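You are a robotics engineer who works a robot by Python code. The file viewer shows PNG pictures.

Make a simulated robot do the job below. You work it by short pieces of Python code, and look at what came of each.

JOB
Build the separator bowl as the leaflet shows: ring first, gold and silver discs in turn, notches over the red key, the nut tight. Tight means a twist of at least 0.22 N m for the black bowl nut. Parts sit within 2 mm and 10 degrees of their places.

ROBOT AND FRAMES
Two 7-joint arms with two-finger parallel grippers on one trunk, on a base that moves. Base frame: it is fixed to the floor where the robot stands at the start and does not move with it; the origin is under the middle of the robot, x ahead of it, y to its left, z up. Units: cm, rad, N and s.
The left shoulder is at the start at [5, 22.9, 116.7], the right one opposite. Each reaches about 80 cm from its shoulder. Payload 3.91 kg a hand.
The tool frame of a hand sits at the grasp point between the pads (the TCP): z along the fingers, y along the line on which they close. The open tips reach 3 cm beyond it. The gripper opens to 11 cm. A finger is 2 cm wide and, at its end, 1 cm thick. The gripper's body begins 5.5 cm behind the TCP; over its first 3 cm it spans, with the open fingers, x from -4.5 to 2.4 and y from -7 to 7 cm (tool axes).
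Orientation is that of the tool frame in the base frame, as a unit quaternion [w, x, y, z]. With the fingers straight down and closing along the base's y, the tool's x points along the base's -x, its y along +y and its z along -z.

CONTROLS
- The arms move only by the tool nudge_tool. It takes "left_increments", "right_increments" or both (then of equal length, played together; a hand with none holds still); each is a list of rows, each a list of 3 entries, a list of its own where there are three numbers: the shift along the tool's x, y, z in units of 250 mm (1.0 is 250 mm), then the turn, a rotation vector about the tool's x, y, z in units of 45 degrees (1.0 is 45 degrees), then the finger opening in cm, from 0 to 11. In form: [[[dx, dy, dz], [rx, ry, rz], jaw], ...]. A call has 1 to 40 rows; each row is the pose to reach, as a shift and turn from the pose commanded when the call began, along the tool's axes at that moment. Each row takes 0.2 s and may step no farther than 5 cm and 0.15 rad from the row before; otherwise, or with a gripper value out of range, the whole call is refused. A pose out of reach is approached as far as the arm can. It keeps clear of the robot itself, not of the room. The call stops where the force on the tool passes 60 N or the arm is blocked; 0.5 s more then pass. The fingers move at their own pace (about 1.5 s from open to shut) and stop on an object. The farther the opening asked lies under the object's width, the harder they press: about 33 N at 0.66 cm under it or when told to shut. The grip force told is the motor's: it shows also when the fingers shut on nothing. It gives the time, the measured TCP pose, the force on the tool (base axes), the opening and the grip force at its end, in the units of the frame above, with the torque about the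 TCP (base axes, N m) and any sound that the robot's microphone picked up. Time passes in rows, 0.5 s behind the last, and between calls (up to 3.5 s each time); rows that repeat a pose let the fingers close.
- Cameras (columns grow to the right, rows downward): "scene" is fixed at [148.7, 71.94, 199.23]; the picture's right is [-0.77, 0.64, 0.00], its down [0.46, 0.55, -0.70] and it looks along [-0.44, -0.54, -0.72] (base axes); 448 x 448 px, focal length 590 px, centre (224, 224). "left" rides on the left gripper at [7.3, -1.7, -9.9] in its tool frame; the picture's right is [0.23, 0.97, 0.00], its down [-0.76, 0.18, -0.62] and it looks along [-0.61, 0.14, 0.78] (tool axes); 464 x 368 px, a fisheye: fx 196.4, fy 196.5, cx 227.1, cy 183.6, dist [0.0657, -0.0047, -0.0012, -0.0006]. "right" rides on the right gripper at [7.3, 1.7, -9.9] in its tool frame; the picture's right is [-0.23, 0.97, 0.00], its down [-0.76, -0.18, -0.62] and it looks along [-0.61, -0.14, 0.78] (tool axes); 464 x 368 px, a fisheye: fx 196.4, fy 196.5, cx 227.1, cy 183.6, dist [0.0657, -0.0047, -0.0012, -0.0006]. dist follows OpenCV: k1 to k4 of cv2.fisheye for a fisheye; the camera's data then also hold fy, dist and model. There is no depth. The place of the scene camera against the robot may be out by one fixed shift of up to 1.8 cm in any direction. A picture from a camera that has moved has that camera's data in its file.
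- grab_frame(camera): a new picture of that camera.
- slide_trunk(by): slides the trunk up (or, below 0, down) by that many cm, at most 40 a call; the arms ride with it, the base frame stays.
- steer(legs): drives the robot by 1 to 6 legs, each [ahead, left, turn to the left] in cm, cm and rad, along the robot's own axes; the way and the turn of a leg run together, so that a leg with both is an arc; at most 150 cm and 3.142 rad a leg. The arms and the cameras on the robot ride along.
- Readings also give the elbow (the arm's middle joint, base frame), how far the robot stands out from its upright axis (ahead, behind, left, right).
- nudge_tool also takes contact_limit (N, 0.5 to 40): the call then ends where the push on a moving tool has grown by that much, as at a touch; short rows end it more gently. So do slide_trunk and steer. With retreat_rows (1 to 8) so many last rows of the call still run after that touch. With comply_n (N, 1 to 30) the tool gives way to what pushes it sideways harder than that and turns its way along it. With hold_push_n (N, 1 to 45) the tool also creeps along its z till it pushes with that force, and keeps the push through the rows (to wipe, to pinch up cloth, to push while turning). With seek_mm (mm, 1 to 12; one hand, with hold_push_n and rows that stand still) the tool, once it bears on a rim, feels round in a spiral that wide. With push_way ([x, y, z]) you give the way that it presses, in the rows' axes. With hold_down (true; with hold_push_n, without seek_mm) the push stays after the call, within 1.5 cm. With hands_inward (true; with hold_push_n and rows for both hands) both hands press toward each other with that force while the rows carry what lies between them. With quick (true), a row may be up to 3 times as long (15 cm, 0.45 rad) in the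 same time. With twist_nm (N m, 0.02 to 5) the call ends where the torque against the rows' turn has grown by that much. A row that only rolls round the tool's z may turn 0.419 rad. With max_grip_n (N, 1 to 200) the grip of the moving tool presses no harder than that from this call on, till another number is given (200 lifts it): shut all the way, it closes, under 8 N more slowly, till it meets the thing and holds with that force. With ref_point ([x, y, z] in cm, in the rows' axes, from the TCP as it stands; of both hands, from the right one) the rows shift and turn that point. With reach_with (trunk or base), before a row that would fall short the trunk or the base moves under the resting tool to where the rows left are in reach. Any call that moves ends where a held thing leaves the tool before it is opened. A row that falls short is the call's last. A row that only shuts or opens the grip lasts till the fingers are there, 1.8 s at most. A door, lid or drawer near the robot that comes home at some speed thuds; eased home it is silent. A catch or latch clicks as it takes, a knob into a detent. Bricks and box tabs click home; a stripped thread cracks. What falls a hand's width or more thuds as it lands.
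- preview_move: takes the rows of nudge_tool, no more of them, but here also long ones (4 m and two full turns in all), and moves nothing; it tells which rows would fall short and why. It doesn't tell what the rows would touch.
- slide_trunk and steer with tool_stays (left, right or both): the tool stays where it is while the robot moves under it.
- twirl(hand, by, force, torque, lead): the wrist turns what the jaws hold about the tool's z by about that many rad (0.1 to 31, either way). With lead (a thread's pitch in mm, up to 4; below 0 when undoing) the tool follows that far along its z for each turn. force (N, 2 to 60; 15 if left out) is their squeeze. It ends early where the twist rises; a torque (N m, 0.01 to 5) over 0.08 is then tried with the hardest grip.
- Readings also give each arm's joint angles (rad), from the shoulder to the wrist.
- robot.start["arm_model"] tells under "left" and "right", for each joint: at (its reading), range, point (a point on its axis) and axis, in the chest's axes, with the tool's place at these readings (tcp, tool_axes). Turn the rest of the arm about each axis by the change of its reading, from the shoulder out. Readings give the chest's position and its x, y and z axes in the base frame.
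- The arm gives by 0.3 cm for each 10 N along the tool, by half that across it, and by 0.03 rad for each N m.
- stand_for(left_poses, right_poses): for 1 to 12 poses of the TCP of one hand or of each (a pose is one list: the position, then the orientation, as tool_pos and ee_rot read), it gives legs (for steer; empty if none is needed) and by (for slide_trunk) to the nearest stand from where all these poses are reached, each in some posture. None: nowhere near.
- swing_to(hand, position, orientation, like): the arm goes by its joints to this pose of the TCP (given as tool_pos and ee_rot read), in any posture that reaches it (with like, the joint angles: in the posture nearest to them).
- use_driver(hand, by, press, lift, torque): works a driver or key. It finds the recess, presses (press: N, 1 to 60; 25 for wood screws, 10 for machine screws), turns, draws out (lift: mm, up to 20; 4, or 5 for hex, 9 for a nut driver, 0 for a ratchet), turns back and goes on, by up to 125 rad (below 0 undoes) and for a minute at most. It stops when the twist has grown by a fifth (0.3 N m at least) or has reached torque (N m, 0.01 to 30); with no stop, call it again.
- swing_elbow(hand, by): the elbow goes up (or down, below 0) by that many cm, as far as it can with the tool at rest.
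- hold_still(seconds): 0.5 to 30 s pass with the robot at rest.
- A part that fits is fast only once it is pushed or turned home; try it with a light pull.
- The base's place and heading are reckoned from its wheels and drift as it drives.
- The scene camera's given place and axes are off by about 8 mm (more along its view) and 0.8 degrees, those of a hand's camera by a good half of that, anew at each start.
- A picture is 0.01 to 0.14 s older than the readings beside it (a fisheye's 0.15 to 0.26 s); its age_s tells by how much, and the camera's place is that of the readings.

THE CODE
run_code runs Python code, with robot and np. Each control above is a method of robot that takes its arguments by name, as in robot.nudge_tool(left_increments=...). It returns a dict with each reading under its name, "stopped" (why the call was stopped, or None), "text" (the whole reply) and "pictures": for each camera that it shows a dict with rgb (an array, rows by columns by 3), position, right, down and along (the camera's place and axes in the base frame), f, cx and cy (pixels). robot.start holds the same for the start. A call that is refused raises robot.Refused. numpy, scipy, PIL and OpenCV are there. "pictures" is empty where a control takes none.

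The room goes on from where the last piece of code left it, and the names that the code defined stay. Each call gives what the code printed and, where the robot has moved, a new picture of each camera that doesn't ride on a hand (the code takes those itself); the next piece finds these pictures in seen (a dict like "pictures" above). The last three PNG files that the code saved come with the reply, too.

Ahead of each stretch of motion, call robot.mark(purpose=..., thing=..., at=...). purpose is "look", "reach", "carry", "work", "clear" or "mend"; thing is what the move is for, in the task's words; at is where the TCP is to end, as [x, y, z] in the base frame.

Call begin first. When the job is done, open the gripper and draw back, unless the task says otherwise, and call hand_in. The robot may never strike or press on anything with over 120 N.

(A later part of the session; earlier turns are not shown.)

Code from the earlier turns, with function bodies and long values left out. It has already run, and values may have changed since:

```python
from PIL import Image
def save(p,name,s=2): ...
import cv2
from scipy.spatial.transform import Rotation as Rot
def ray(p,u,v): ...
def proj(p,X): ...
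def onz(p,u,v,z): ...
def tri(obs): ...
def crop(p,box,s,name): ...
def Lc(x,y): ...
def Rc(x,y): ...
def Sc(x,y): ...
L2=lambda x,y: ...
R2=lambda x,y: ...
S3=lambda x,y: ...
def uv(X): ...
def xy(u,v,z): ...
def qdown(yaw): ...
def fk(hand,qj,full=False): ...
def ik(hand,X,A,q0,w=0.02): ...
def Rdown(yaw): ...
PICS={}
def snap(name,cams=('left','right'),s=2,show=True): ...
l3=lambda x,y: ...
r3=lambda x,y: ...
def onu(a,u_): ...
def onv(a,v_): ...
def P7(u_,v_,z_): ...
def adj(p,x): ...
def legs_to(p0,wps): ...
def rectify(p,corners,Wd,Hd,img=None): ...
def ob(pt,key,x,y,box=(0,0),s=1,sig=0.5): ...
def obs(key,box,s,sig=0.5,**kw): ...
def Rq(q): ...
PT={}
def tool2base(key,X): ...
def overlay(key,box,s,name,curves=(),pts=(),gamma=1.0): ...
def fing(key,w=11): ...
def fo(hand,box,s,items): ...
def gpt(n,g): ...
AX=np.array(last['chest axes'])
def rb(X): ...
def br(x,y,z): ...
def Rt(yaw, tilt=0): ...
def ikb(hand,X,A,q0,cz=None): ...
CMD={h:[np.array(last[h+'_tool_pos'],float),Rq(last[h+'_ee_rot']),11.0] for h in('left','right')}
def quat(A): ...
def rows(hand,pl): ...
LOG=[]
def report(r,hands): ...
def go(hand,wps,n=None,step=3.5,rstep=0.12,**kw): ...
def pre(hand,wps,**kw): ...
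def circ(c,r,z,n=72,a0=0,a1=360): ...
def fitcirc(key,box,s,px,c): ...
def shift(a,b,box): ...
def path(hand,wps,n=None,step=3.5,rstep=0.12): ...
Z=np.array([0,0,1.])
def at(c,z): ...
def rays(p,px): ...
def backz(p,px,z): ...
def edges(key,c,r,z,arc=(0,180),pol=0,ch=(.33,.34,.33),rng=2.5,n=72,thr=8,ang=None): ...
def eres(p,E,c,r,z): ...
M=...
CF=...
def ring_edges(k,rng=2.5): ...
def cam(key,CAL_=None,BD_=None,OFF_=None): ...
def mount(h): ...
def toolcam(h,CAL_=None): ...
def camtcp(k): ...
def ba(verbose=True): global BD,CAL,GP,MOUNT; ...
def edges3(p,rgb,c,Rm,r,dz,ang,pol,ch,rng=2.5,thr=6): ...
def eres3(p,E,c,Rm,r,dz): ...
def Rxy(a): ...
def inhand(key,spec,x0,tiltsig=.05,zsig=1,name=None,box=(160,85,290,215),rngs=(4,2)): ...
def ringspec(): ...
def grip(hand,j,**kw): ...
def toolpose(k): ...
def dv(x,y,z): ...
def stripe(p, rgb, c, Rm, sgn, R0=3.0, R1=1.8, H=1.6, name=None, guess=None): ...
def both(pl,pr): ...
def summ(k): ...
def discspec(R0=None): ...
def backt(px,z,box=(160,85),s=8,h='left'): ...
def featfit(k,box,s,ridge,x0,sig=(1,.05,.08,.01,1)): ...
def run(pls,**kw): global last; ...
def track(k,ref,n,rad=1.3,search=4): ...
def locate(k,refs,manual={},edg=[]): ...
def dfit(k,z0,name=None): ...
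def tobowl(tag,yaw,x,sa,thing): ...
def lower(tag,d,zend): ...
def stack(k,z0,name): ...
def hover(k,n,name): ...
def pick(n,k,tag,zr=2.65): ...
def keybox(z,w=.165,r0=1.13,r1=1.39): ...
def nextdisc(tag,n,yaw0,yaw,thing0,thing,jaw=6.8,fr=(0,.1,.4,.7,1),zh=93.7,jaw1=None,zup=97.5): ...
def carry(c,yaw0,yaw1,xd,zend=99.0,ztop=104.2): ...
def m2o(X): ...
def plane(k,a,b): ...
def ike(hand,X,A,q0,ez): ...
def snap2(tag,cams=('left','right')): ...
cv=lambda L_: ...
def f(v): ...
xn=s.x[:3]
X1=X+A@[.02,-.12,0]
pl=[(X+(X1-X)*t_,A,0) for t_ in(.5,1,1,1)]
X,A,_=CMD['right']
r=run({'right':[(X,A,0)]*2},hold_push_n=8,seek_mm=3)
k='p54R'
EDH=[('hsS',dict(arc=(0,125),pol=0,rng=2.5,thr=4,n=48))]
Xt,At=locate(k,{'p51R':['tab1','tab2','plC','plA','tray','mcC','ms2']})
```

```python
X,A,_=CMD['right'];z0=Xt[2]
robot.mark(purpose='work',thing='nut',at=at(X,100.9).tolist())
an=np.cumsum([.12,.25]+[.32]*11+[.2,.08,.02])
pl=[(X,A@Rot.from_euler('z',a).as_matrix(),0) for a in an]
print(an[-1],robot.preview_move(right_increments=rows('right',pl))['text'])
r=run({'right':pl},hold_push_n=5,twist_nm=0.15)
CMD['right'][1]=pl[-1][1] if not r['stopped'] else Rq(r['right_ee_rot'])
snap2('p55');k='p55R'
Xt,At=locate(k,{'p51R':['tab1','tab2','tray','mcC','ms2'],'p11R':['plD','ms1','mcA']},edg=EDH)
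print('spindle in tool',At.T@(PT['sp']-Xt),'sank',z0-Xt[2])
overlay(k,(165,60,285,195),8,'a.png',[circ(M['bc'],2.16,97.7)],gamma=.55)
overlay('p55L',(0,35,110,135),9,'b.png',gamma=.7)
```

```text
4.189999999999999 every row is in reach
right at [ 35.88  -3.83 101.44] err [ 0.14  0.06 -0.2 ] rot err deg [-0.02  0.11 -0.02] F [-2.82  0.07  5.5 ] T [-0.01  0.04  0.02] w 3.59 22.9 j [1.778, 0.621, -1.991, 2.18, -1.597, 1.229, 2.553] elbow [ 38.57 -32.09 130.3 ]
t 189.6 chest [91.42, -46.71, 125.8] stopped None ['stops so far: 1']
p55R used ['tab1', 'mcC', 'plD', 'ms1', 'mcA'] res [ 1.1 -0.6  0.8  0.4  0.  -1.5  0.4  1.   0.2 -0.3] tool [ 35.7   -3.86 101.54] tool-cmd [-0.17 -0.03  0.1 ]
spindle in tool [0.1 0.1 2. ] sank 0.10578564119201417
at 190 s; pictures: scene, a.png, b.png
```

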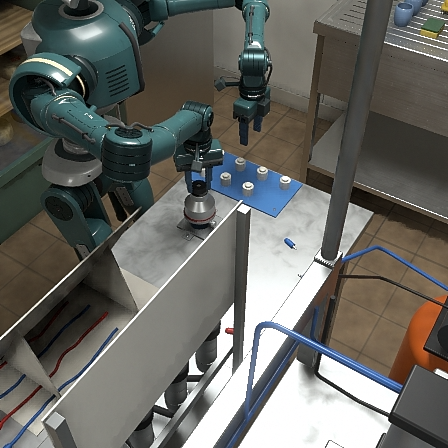

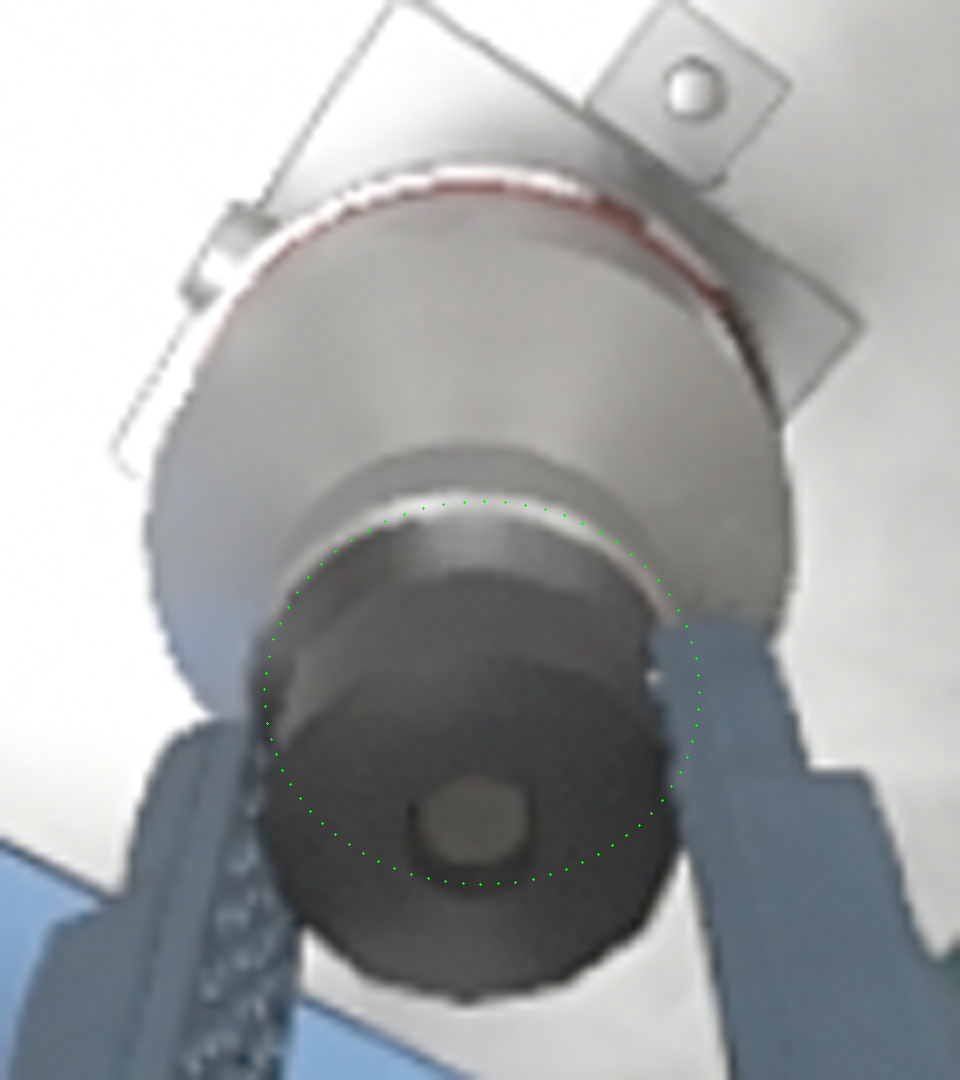

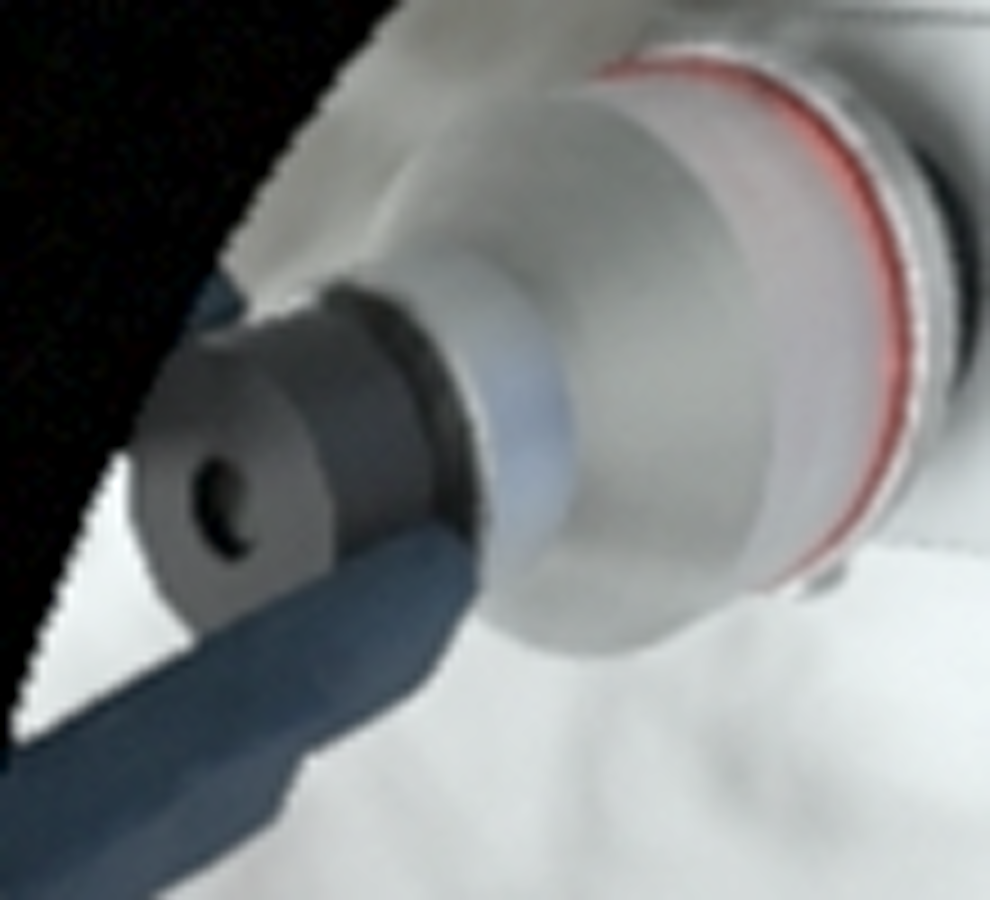

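```python
def nutz(k,px):
    locate(k,{'p48L':['tab2','plA','plB','pG2','pS3','pS2']})
    o,d=ray(cam(k),px[0]/9-.5,35+px[1]/9-.5); t_=((M['bc']-o[:2])@d[:2])/(d[:2]@d[:2]); print('nut top',rb(o+d*t_))
nutz('p55L',(222,507))
r=robot.twirl(hand='right',by=12.5,force=15,torque=0.32,lead=2.0);last=r
CMD['right']=[np.array(r['right_tool_pos'],float),Rq(r['right_ee_rot']),r['right_width']];report(r,['right'])
print({k:v for k,v in r.items() if k not in LOG[0]})
snap2('p56');k='p56R'
overlay(k,(165,60,285,195),8,'a.png',gamma=.55)
overlay('p56L',(0,35,110,135),9,'b.png',gamma=.7)
```

```text
p55L used ['tab2', 'plA', 'plB', 'pG2', 'pS3', 'pS2'] res [ 0.  -0.1  0.2  0.   0.1 -0.3 -0.1  0.1 -0.3  0.2 -0.   0.2] tool [ 39.39  16.71 105.13] tool-cmd [ 0.   -0.09  0.  ]
nut top [35.67 -4.01 99.87]
right at [ 35.92  -3.9  101.17] err [0. 0. 0.] rot err deg [0. 0. 0.] F [-0.11  0.49 -0.1 ] T [ 0.02  0.01 -0.03] w 5.54 0.1 j [1.162, 0.686, -1.339, 2.19, -1.866, 1.709, 2.419] elbow [ 36.53 -34.09 116.26]
t 220.4 chest [91.21, -46.88, 125.89] stopped the arm was blocked; the commanded pose is now the measured one ['hardest press of base, trunk or arm so far: 36 N', 'stops so far: 2', 'stopped: the arm was blocked; the commanded pose is now the measured one', 'fingers rolled: 12.497', 'strokes: 5']
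{'left_mean force': [0.02, 0.08, -0.51], 'right_mean force': [0.7, -0.75, -2.24], 'the right forearm leant on something, up to 37 N': '', 'hardest press of base, trunk or arm so far': '36 N', 'fingers rolled': 12.497, 'strokes': 5}
at 220 s; hardest press of base, trunk or arm so far: 36 N; pictures: scene, a.png, b.png
```

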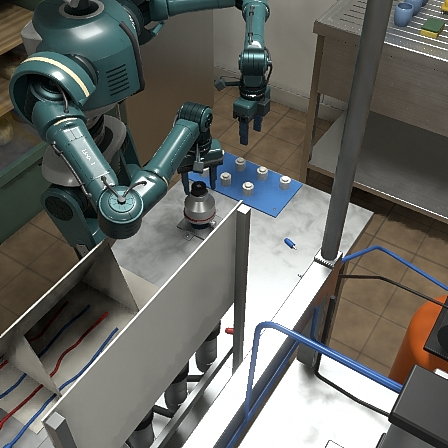

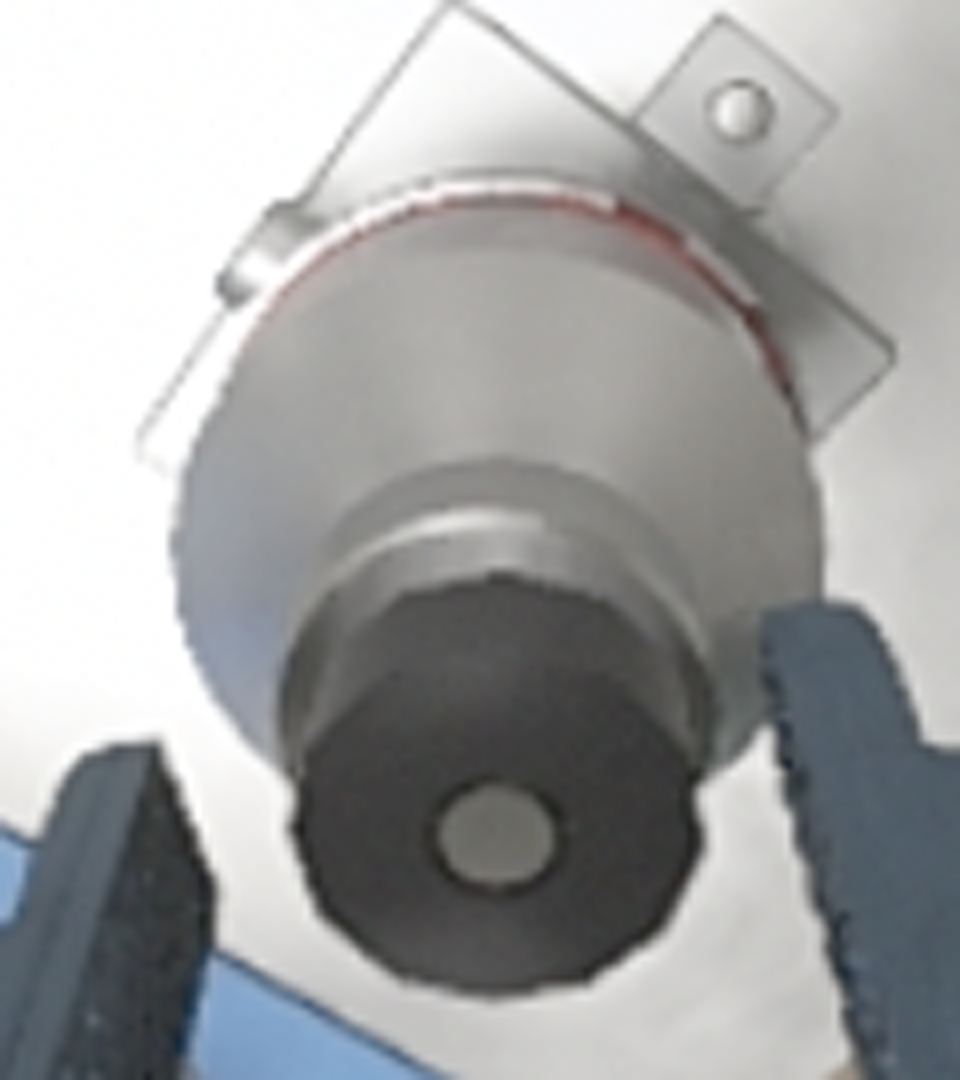

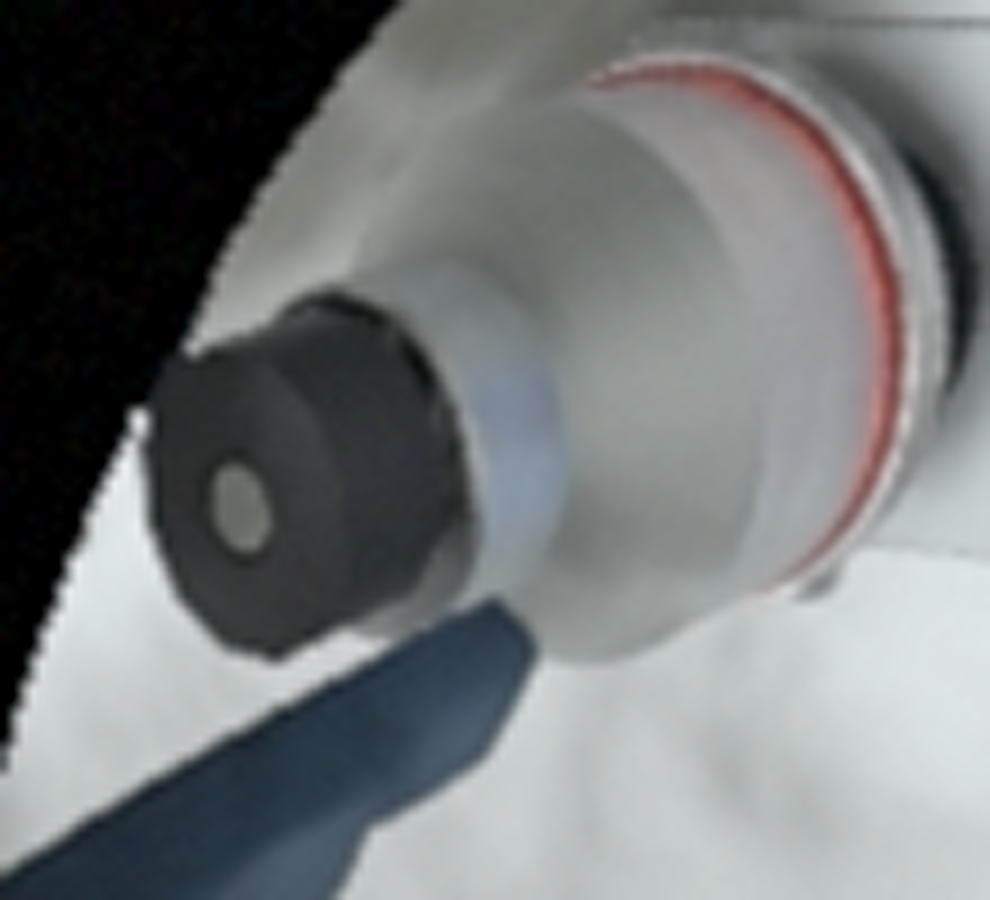

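```python
print(r['text'])
robot.mark(purpose='mend',thing='nut',at=CMD['right'][0].tolist())
r=robot.swing_elbow(hand='right',by=26);last=r;report(r,['right']);print(r['text'][-400:])
snap2('p57')
Sn=robot.grab_frame(camera='scene')['pictures']['scene']
print('leaflet shift px',shift(PICS['S'],Sn,(0,260,110,400)),shift(PICS['S'],Sn,(100,250,160,320)))
Image.fromarray(np.hstack([cv2.resize(p['rgb'][170:420,0:200],None,fx=3,fy=3,interpolation=cv2.INTER_CUBIC) for p in(PICS['S'],Sn)])).save('a.png')
overlay('p57L',(0,35,110,135),9,'b.png',gamma=.7);save(PICS['p57R'],'c.png',3)
```

```text
t: 220.4
left_tool_pos: [59.73, -18.01, 105.03]
left_ee_rot: [-0.002, 0.827, -0.562, -0.003]
left_ft_force: [-0.6, -0.3, 0.6]
left_mean force: [0.02, 0.08, -0.51]
left_torque: [-0.01, 0.03, -0.01]
left_width: 5.9
left_finger_force: 0.1
left_joint angles: [1.653, 0.518, -1.724, 1.857, 1.6, -1.443, 1.07]
left_elbow: [42.61, -42.19, 127.89]
right_tool_pos: [80.15, -12.37, 101.17]
right_ee_rot: [-0.01, 0.815, 0.579, -0.004]
right_ft_force: [-0.4, -0.3, -0.1]
right_mean force: [0.7, -0.75, -2.24]
right_torque: [-0.02, 0.01, -0.03]
right_width: 5.54
right_finger_force: 0.1
right_joint angles: [1.162, 0.686, -1.339, 2.19, -1.866, 1.709, 2.419]
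right_elbow: [107.43, 0.58, 116.26]
the right forearm leant on something, up to 37 N
trunk travel left (down, up): [-47.9, 2.4]
robot x, y, heading: [91.7, -46.67, 2.21]
stands out: [46.6, 29.5, 42.8, 47.2]
chest position: [91.21, -46.88, 125.89]
chest axes: [[-0.5967, 0.8024, 0.0013], [-0.8024, -0.5967, -0.0029], [-0.0016, -0.0028, 1.0]]
hardest press of base, trunk or arm so far: 36 N
stops so far: 2
stopped: the arm was blocked; the commanded pose is now the measured one
fingers rolled: 12.497
strokes: 5
right at [ 35.91  -3.9  101.33] err [-0.01 -0.    0.16] rot err deg [0.31 0.18 0.1 ] F [ 0.66  0.25 -0.  ] T [ 0.01 -0.01 -0.  ] w 5.54 0.1 j [2.203, 0.333, -2.473, 2.192, -1.361, 0.721, 2.464] elbow [ 35.97 -24.81 142.18]
t 222.4 chest [91.49, -46.64, 125.92] stopped None ['hardest press of base, trunk or arm so far: 36 N', 'stops so far: 2']
_elbow: [99.2, -3.75, 142.18]
the right forearm leant on something, up to 24 N
trunk travel left (down, up): [-47.9, 2.4]
robot x, y, heading: [91.71, -46.66, 2.21]
stands out: [46.7, 29.5, 42.6, 38.5]
chest position: [91.49, -46.64, 125.92]
chest axes: [[-0.5966, 0.8025, 0.0002], [-0.8025, -0.5966, -0.0005], [-0.0003, -0.0004, 1.0]]
hardest press of base, trunk or arm so far: 36 N
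stops so far: 2
leaflet shift px (array([ 0.66, -1.22], dtype=float32), 0.9405614638666265) (array([ 0.58, -0.4 ], dtype=float32), 0.9707811496086792)
at 222 s; hardest press of base, trunk or arm so far: 36 N; pictures: scene, a.png, b.png, c.png
```

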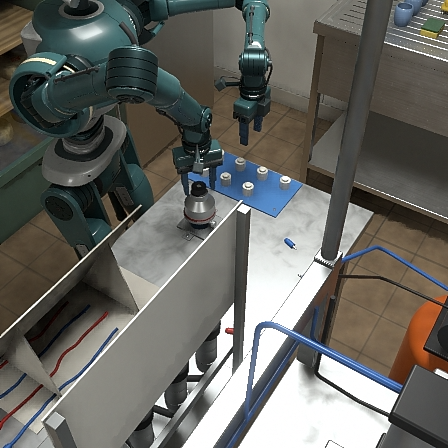

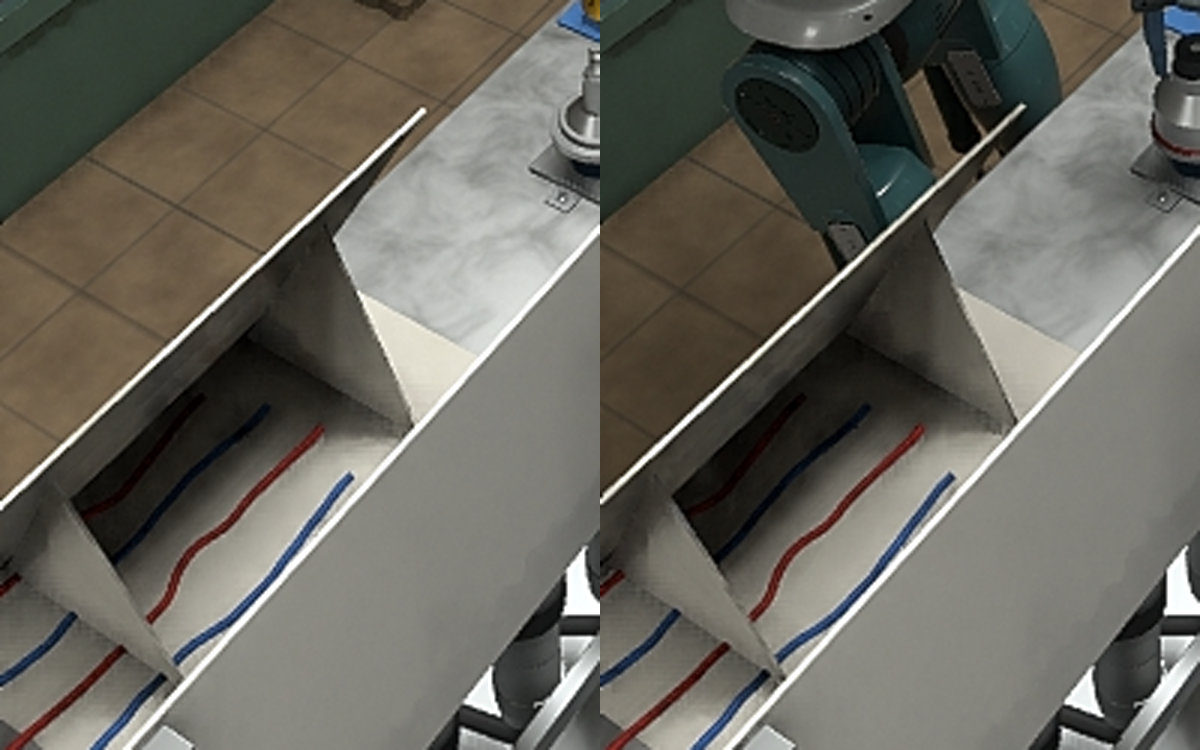

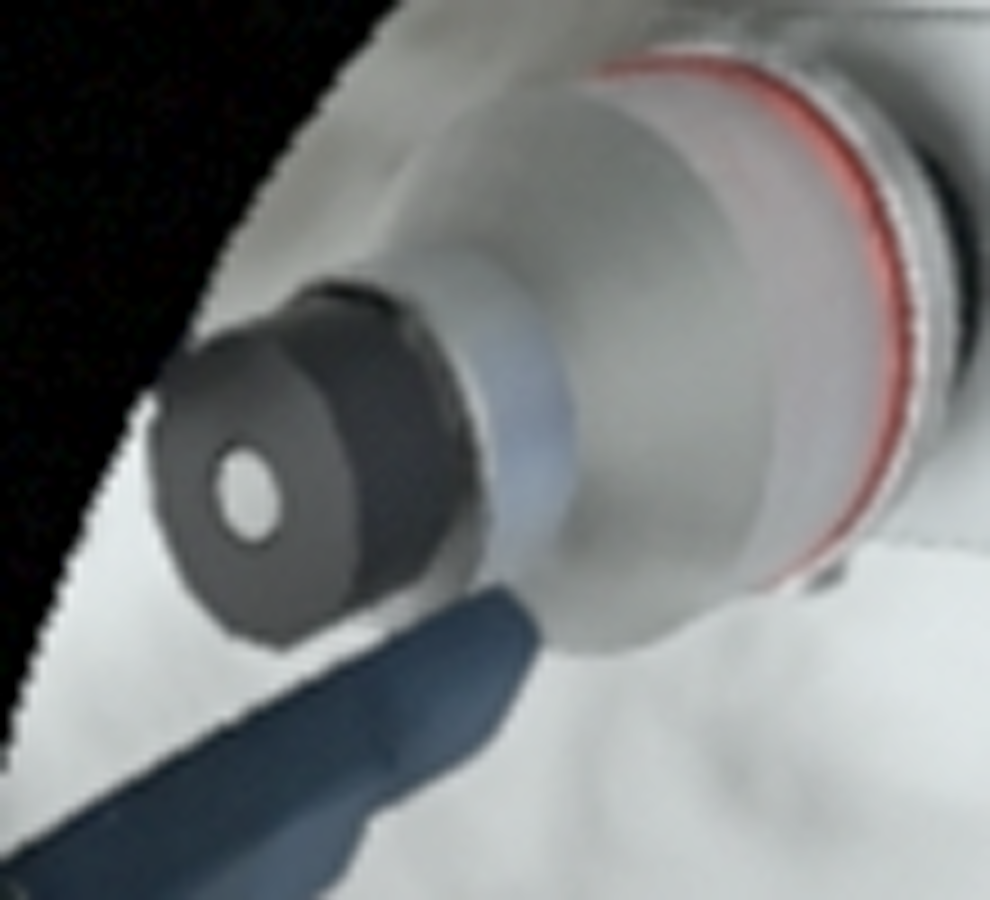

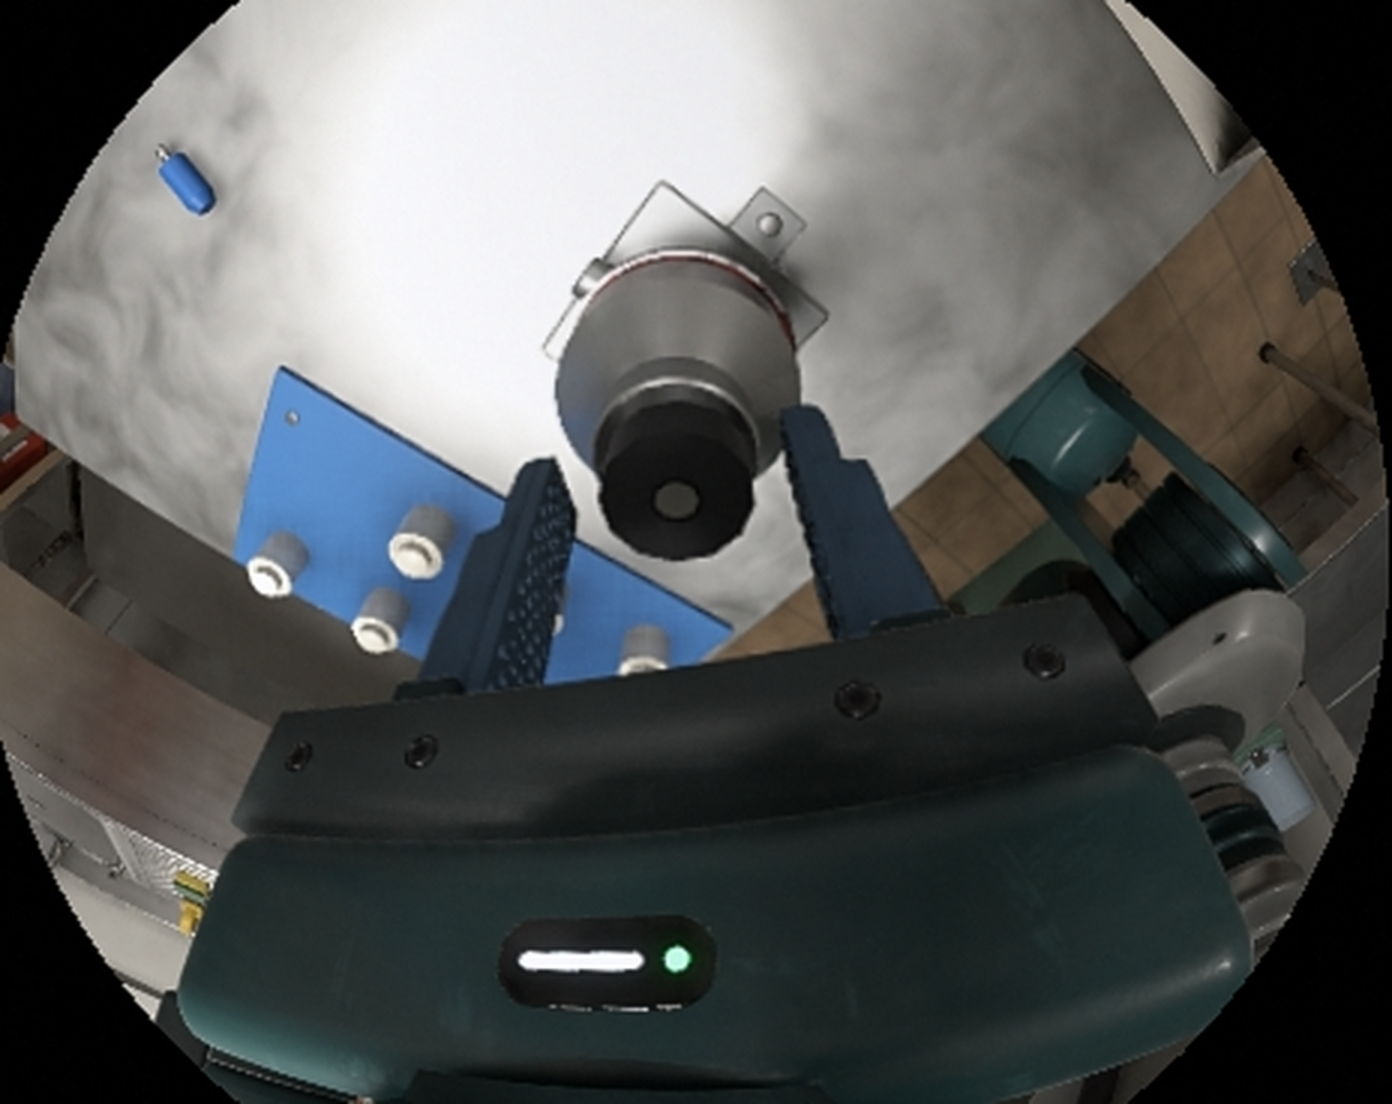

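```python
nutz('p57L',(250,494))
o_=backz(toolcam('right'),np.array([[676,500]])/3-.5,101.3-99.5)[0];print('spindle in tool',o_)
X=(np.array(last['right_tool_pos'])+CMD['right'][0])/2;A=CMD['right'][1];CMD['right'][0]=X
yw=np.degrees(np.arctan2(*(-AX@A[:,0])[1::-1]));print('yaw',yw,'lean',np.degrees(np.arccos(-A[2,2])))
Xc=at(X+A@o_,101.27);print(rb(Xc))
def roll(X1,yaw0,deg,jaw,rate=.36,lead=0,**kw):
    X0,A0,_=CMD['right'];n=int(np.ceil(abs(np.radians(deg))/rate))+3
    k_=np.arange(n);v=np.minimum(1,np.minimum((k_+1)/3.,(n-k_-.5)/3.));t=np.cumsum(v)/v.sum()
    dR=Rot.from_matrix(A0@Rt(yaw0).T).as_rotvec()
    pl=[(X0+(X1-X0)*min(1,a*3)-Z*lead*abs(deg)/360*a,Rot.from_rotvec(dR*max(0,1-(i+1))).as_matrix()@Rt(yaw0+deg*a),jaw) for i,a in enumerate(t)]
    tx=robot.preview_move(right_increments=rows('right',pl))['text'];assert tx.startswith('every'),tx
    return run({'right':pl},**kw)
robot.mark(purpose='work',thing='nut',at=at(Xc,100.9).tolist())
r=roll(Xc,yw,300,4.8);assert not r['stopped'] and r['right_elbow'][2]>130
r=grip('right',0,max_grip_n=12)
r=roll(Xc,yw+300,-300,0,rate=.33,lead=.2,twist_nm=.12)
snap2('p58');overlay('p58L',(0,35,110,135),9,'b.png',gamma=.7);overlay('p58R',(165,60,285,195),8,'a.png',gamma=.55)
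```

```text
p57L used ['tab2', 'plA', 'plB', 'pG2', 'pS3', 'pS2'] res [-0.  -0.2  0.2 -0.1  0.  -0.  -0.1  0.1 -0.4  0.2 -0.   0. ] tool [ 39.43  16.71 105.16] tool-cmd [ 0.04 -0.08  0.02]
nut top [35.71 -4.01 99.46]
spindle in tool [-0.28  0.01  1.8 ]
yaw 136.5311168043473 lean 1.234470765291173
[ 35.74  -3.69 101.27]
right at [ 35.66  -3.68 101.22] err [-0.08  0.01 -0.05] rot err deg [-0.03  0.25  0.47] F [-0.39 -0.37  0.4 ] T [0.01 0.01 0.02] w 4.83 0.0 j [1.901, 0.559, -2.135, 2.173, -1.541, 1.101, -2.74] elbow [ 38.73 -30.2  133.42]
t 226.4 chest [91.51, -46.6, 125.93] stopped None ['hardest press of base, trunk or arm so far: 36 N', 'stops so far: 2']
right at [ 35.66  -3.68 101.24] err [-0.08  0.01 -0.03] rot err deg [-0.07  0.15  0.12] F [0.97 0.44 0.3 ] T [-0.03 -0.03 -0.03] w 3.64 9.6 j [1.901, 0.559, -2.133, 2.173, -1.541, 1.101, -2.735] elbow [ 38.73 -30.2  133.42]
t 227.9 chest [91.51, -46.6, 125.93] stopped None ['hardest press of base, trunk or arm so far: 36 N', 'stops so far: 2']
right at [ 35.62  -3.86 101.05] err [-0.11 -0.17 -0.05] rot err deg [ 0.27  0.4  -0.06] F [-3.36  1.07 -0.3 ] T [0.13 0.04 0.02] w 3.66 9.8 j [2.007, 0.496, -2.253, 2.178, -1.482, 0.979, 2.496] elbow [ 38.05 -28.77 136.76]
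t 232.1 chest [91.41, -46.53, 125.78] stopped None ['hardest press of base, trunk or arm so far: 36 N', 'stops so far: 2']
at 232 s; hardest press of base, trunk or arm so far: 36 N; pictures: scene, b.png, a.png
```

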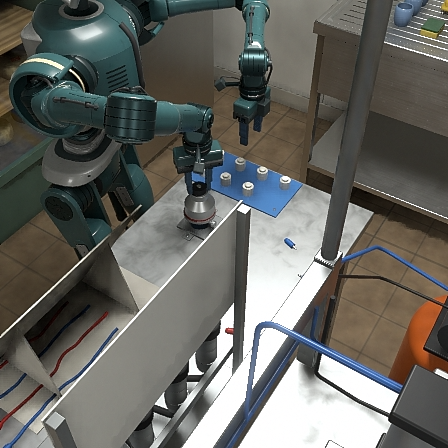

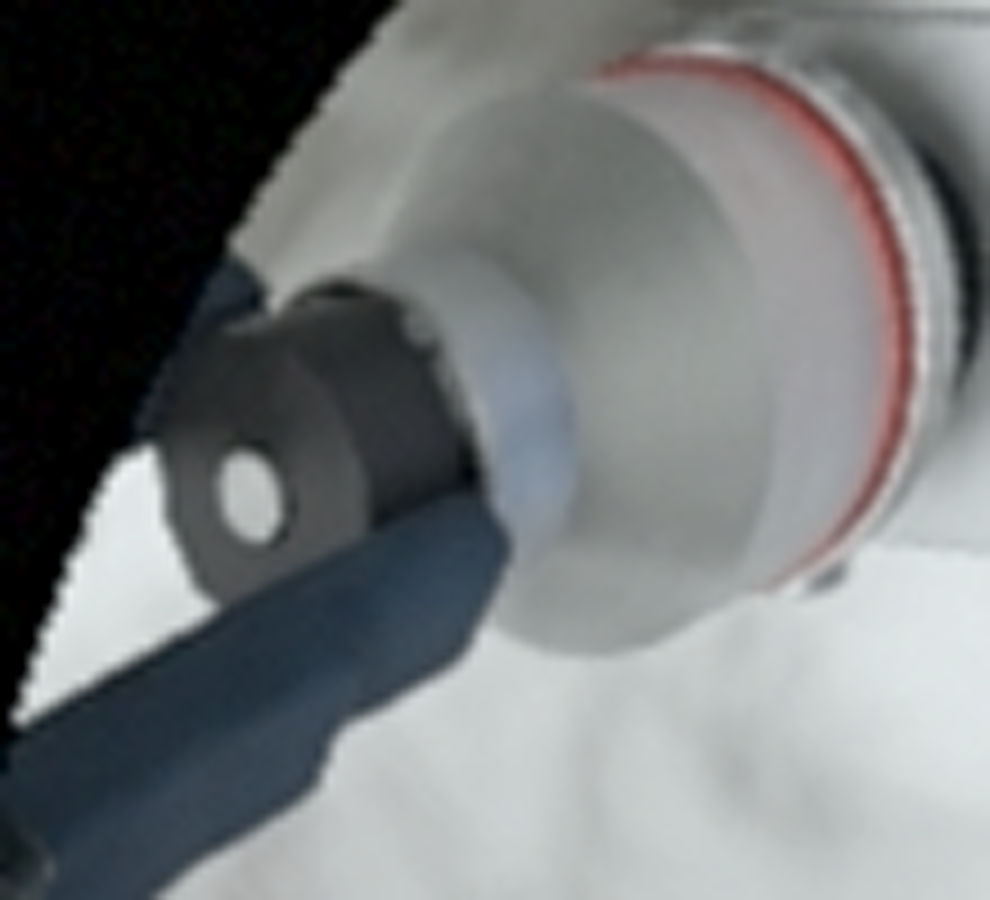

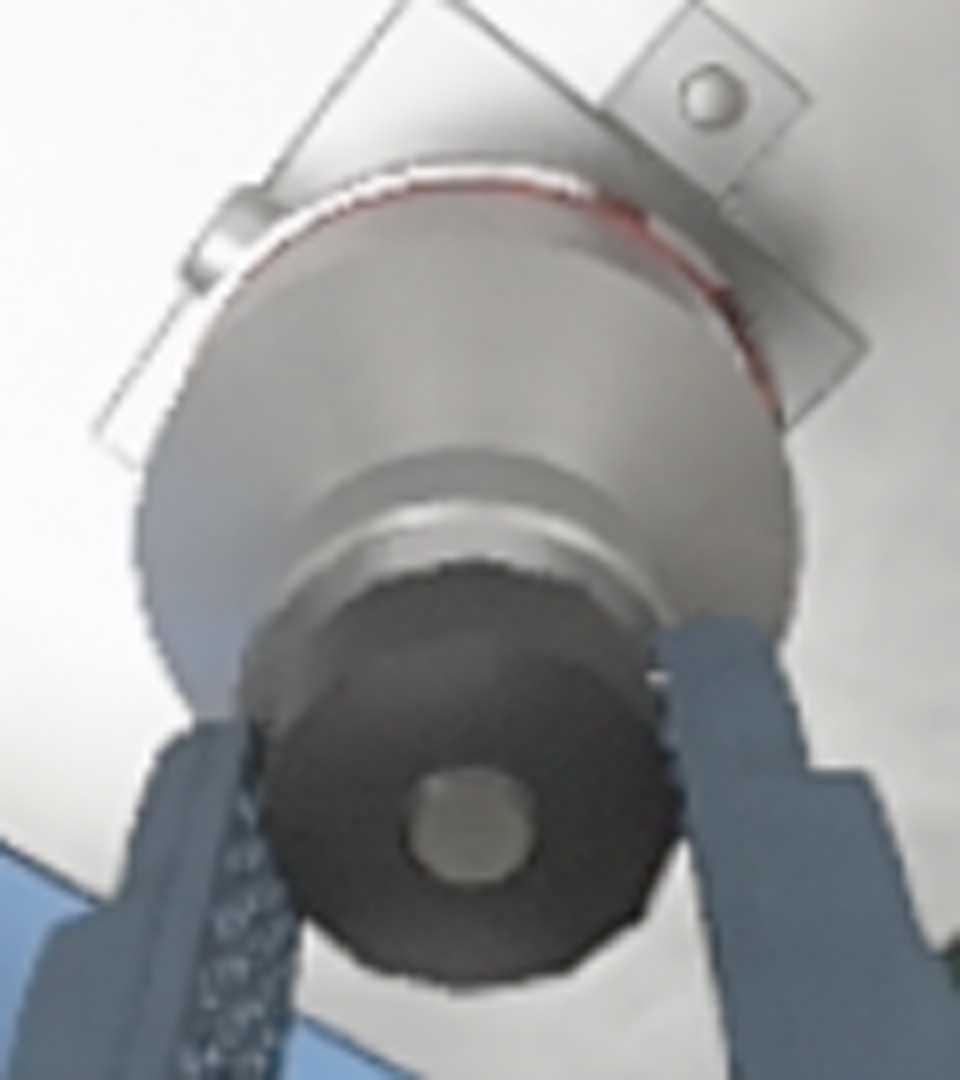

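```python
for r in LOG[-14:]:
    print(r['t'],rb(r['right_tool_pos']),rb(r['right_elbow']),r['right_joint angles'],r['right_width'],r['right_finger_force'],r['right_ft_force'],r['right_torque'],r['stopped'])
print(rb(at(M['bc'],100)))
```

```text
163.9 [ 51.97 -19.3  106.  ] [ 30.9  -40.47 126.74] [1.604, 0.658, -1.649, 1.511, -1.539, 1.513, -2.81] 6.02 0.1 [0.2, -0.6, -0.7] [-0.01, 0.02, 0.03] None
166.5 [ 51.93 -19.28 106.01] [ 30.9  -40.47 126.74] [1.602, 0.658, -1.649, 1.511, -1.539, 1.513, -2.81] 6.02 0.2 [0.3, 0.3, 1.0] [0.01, 0.0, 0.0] None
167.2 [ 51.94 -19.3  106.01] [ 30.9  -40.47 126.74] [1.604, 0.658, -1.649, 1.511, -1.539, 1.515, -2.81] 6.02 0.1 [-0.6, -0.7, 0.5] [0.03, 0.01, 0.0] None
169.7 [ 51.96 -19.31 106.  ] [ 30.9  -40.47 126.74] [1.604, 0.658, -1.649, 1.511, -1.539, 1.515, -2.81] 6.02 0.1 [0.2, 0.4, -0.4] [0.0, -0.01, 0.0] None
175.5 [ 64.37 -16.92  89.07] [ 40.27 -28.   121.69] [1.454, 0.478, -2.11, 0.819, -1.22, 1.073, -2.885] 4.8 0.0 [-0.4, -1.2, 0.1] [-0.02, 0.01, 0.02] None
176.3 [ 64.38 -16.92  89.06] [ 40.27 -28.   121.69] [1.454, 0.478, -2.11, 0.819, -1.22, 1.073, -2.885] 3.59 22.0 [-0.3, 0.5, -0.2] [0.01, 0.0, -0.02] None
180.4 [ 35.69  -4.08 103.38] [ 38.04 -31.06 134.31] [1.934, 0.586, -2.089, 2.197, -1.497, 1.15, -1.648] 3.59 22.1 [0.2, 0.4, -0.7] [0.05, -0.02, -0.05] None
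182.0 [ 35.67  -3.76 102.71] [ 38.08 -31.08 134.22] [1.918, 0.574, -2.093, 2.189, -1.513, 1.143, -1.639] 3.59 21.9 [-0.1, -0.1, -0.1] [0.04, 0.03, 0.0] stopped in row 6 (right hand): the force on the tool changed by as much as was asked; the commanded pose now lies on the row's line, as far along as the tool got
183.0 [ 35.64  -3.79 102.71] [ 38.05 -31.13 134.4 ] [1.918, 0.579, -2.093, 2.194, -1.518, 1.141, -1.637] 3.59 22.5 [-0.6, -1.2, 4.3] [-0.02, 0.05, 0.02] None
186.0 [ 35.74  -3.89 101.64] [ 38.64 -30.68 133.63] [1.89, 0.574, -2.105, 2.182, -1.545, 1.131, -1.637] 3.59 22.9 [0.6, 0.3, 0.1] [0.04, 0.02, -0.02] stopped in row 2 (right hand): it sank and bears again, or is held from two sides; the commanded pose is now the measured one
189.6 [ 35.88  -3.83 101.44] [ 38.57 -32.09 130.3 ] [1.778, 0.621, -1.991, 2.18, -1.597, 1.229, 2.553] 3.59 22.9 [1.1, -2.6, 5.5] [-0.03, -0.02, 0.02] None
226.4 [ 35.66  -3.68 101.22] [ 38.73 -30.2  133.42] [1.901, 0.559, -2.135, 2.173, -1.541, 1.101, -2.74] 4.83 0.0 [0.5, -0.2, 0.4] [-0.01, 0.01, 0.02] None
227.9 [ 35.66  -3.68 101.24] [ 38.73 -30.2  133.42] [1.901, 0.559, -2.133, 2.173, -1.541, 1.101, -2.735] 3.64 9.6 [-0.8, 0.7, 0.3] [0.04, -0.02, -0.03] None
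232.1 [ 35.62  -3.86 101.05] [ 38.05 -28.77 136.76] [2.007, 0.496, -2.253, 2.178, -1.482, 0.979, 2.496] 3.66 9.8 [0.4, -3.5, -0.3] [-0.09, 0.1, 0.02] None
[ 35.68  -4.01 100.  ]
at 232 s; hardest press of base, trunk or arm so far: 36 N; pictures: none, as the robot has not moved
```

```python
Xn=br(35.70,-3.80,101.08)
robot.mark(purpose='work',thing='black bowl nut',at=list(map(float,Xn-Z*.15)))
grip('right',4.8)
r=roll(Xn,yw,300,4.8); yw+=300
snap2('n90')
overlay('n90L',(0,35,110,135),9,'a.png',gamma=.7)
overlay('n90R',(165,60,285,195),8,'b.png',gamma=.7)
```

```text
right at [ 35.74  -3.92 101.01] err [ 0.   -0.22 -0.09] rot err deg [ 0.27  0.4  -0.16] F [ 0.12 -0.71  0.4 ] T [0.   0.01 0.01] w 4.84 0.0 j [2.005, 0.499, -2.253, 2.175, -1.482, 0.981, 2.492] elbow [ 37.99 -29.24 136.46]
t 232.6 chest [91.4, -46.5, 125.78] stopped None ['hardest press of base, trunk or arm so far: 36 N', 'stops so far: 2']
right at [ 35.62  -3.88 101.13] err [-0.09 -0.09  0.04] rot err deg [0.11 0.33 0.  ] F [ 0.51 -0.56 -0.5 ] T [ 0.01 -0.   -0.03] w 4.84 0.1 j [1.915, 0.553, -2.155, 2.176, -1.538, 1.08, -2.733] elbow [ 38.66 -30.27 134.06]
t 236.7 chest [91.45, -46.66, 125.9] stopped None ['hardest press of base, trunk or arm so far: 36 N', 'stops so far: 2']
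at 237 s; hardest press of base, trunk or arm so far: 36 N; pictures: scene, a.png, b.png
```

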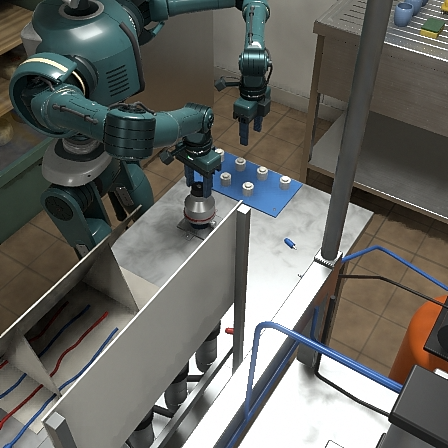

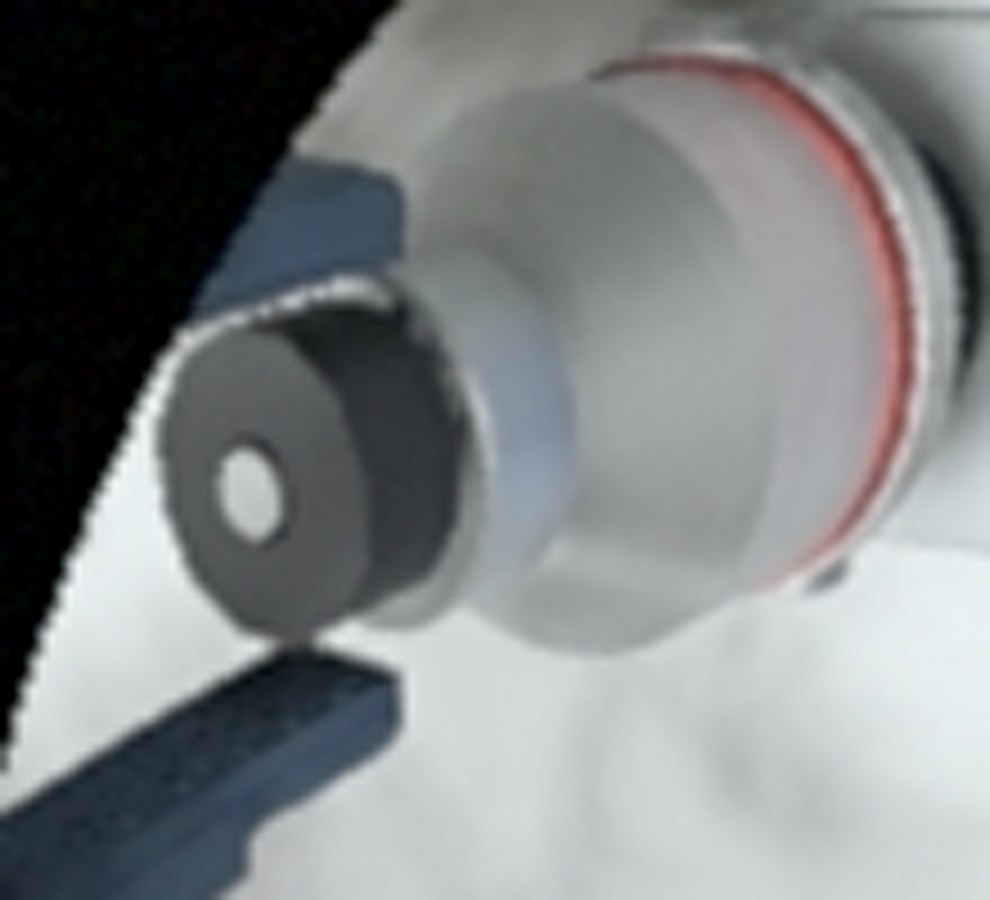

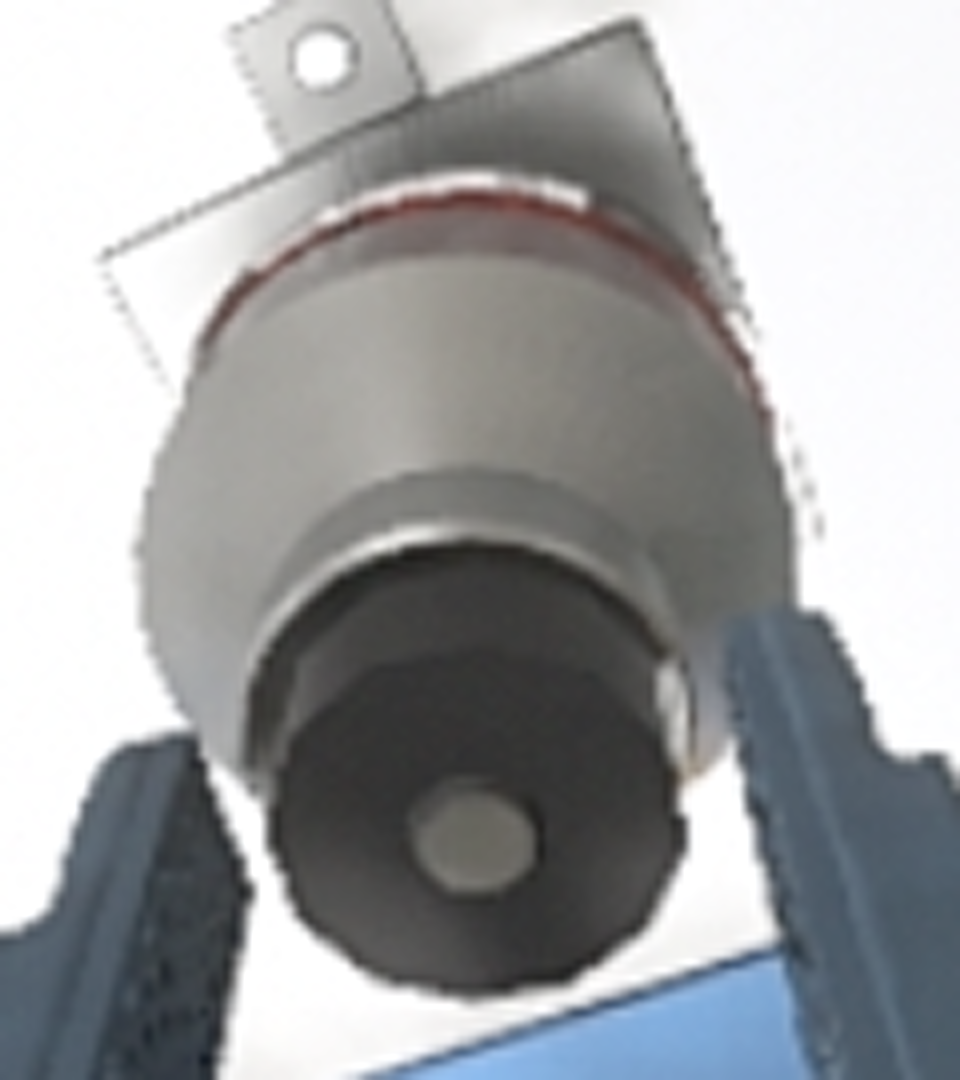

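```python
grip('right',0,max_grip_n=12)
r=roll(CMD['right'][0],yw,-300,0,rate=.15,lead=.2,twist_nm=0.14)
print(r['text'])
def yawnow():
    A=Rq(last['right_ee_rot']); v=Rot.from_matrix(A@Rt(0).T).as_rotvec(); return np.degrees(v[2])
print(yawnow())
snap2('n91')
overlay('n91L',(0,35,110,135),9,'a.png',gamma=.7)
overlay('n91R',(165,60,285,195),8,'b.png',gamma=.7)
```

```text
right at [ 35.65  -3.9  101.12] err [-0.06 -0.1   0.03] rot err deg [0.11 0.33 0.13] F [ 0.23 -0.21  0.4 ] T [-0.01 -0.02  0.  ] w 3.67 9.3 j [1.915, 0.553, -2.155, 2.176, -1.539, 1.082, -2.735] elbow [ 38.66 -30.27 134.06]
t 238.1 chest [91.45, -46.66, 125.9] stopped None ['hardest press of base, trunk or arm so far: 36 N', 'stops so far: 2']
right at [ 35.78  -3.86 100.85] err [ 0.07 -0.06 -0.07] rot err deg [  0.56   0.12 117.48] F [ 0.41  0.91 -0.6 ] T [-0.06 -0.04 -0.17] w 3.67 10.2 j [1.951, 0.532, -2.199, 2.176, -1.52, 1.037, 0.449] elbow [ 38.55 -29.85 134.85]
t 243.4 chest [91.45, -46.66, 125.88] stopped stopped in row 24 (right hand): the torque grew by the amount asked; the commanded pose is now the measured one ['hardest press of base, trunk or arm so far: 36 N', 'stops so far: 2', 'stopped in row 24 (right hand): the torque grew by the amount asked; the commanded pose is now the measured one']
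t: 243.4
left_tool_pos: [59.83, -17.79, 105.16]
left_ee_rot: [0.0, 0.827, -0.562, -0.003]
left_ft_force: [0.0, 0.1, 0.4]
left_torque: [-0.01, 0.05, -0.02]
left_width: 5.9
left_finger_force: 0.1
left_joint angles: [1.649, 0.518, -1.717, 1.857, 1.599, -1.449, 1.07]
left_elbow: [42.49, -42.09, 127.41]
right_tool_pos: [80.17, -12.52, 100.85]
right_ee_rot: [0.0, -0.072, 0.997, -0.004]
right_ft_force: [-1.0, 0.0, -0.6]
right_torque: [0.06, -0.04, -0.17]
right_width: 3.67
right_finger_force: 10.2
right_joint angles: [1.951, 0.532, -2.199, 2.176, -1.52, 1.037, 0.449]
right_elbow: [102.74, 0.68, 134.85]
right joints allow a turn about the tool's z of: [2.618, -3.316]
trunk travel left (down, up): [-47.9, 2.4]
robot x, y, heading: [91.71, -46.66, 2.21]
stands out: [46.7, 29.5, 42.5, 44.2]
chest position: [91.45, -46.66, 125.88]
chest axes: [[-0.5966, 0.8025, 0.0], [-0.8025, -0.5966, 0.0], [0.0, 0.0, 1.0]]
hardest press of base, trunk or arm so far: 36 N
stops so far: 2
stopped in row 24 (right hand): the torque grew by the amount asked; the commanded pose is now the measured one
-105.98640560073135
at 243 s; hardest press of base, trunk or arm so far: 36 N; pictures: scene, a.png, b.png
```

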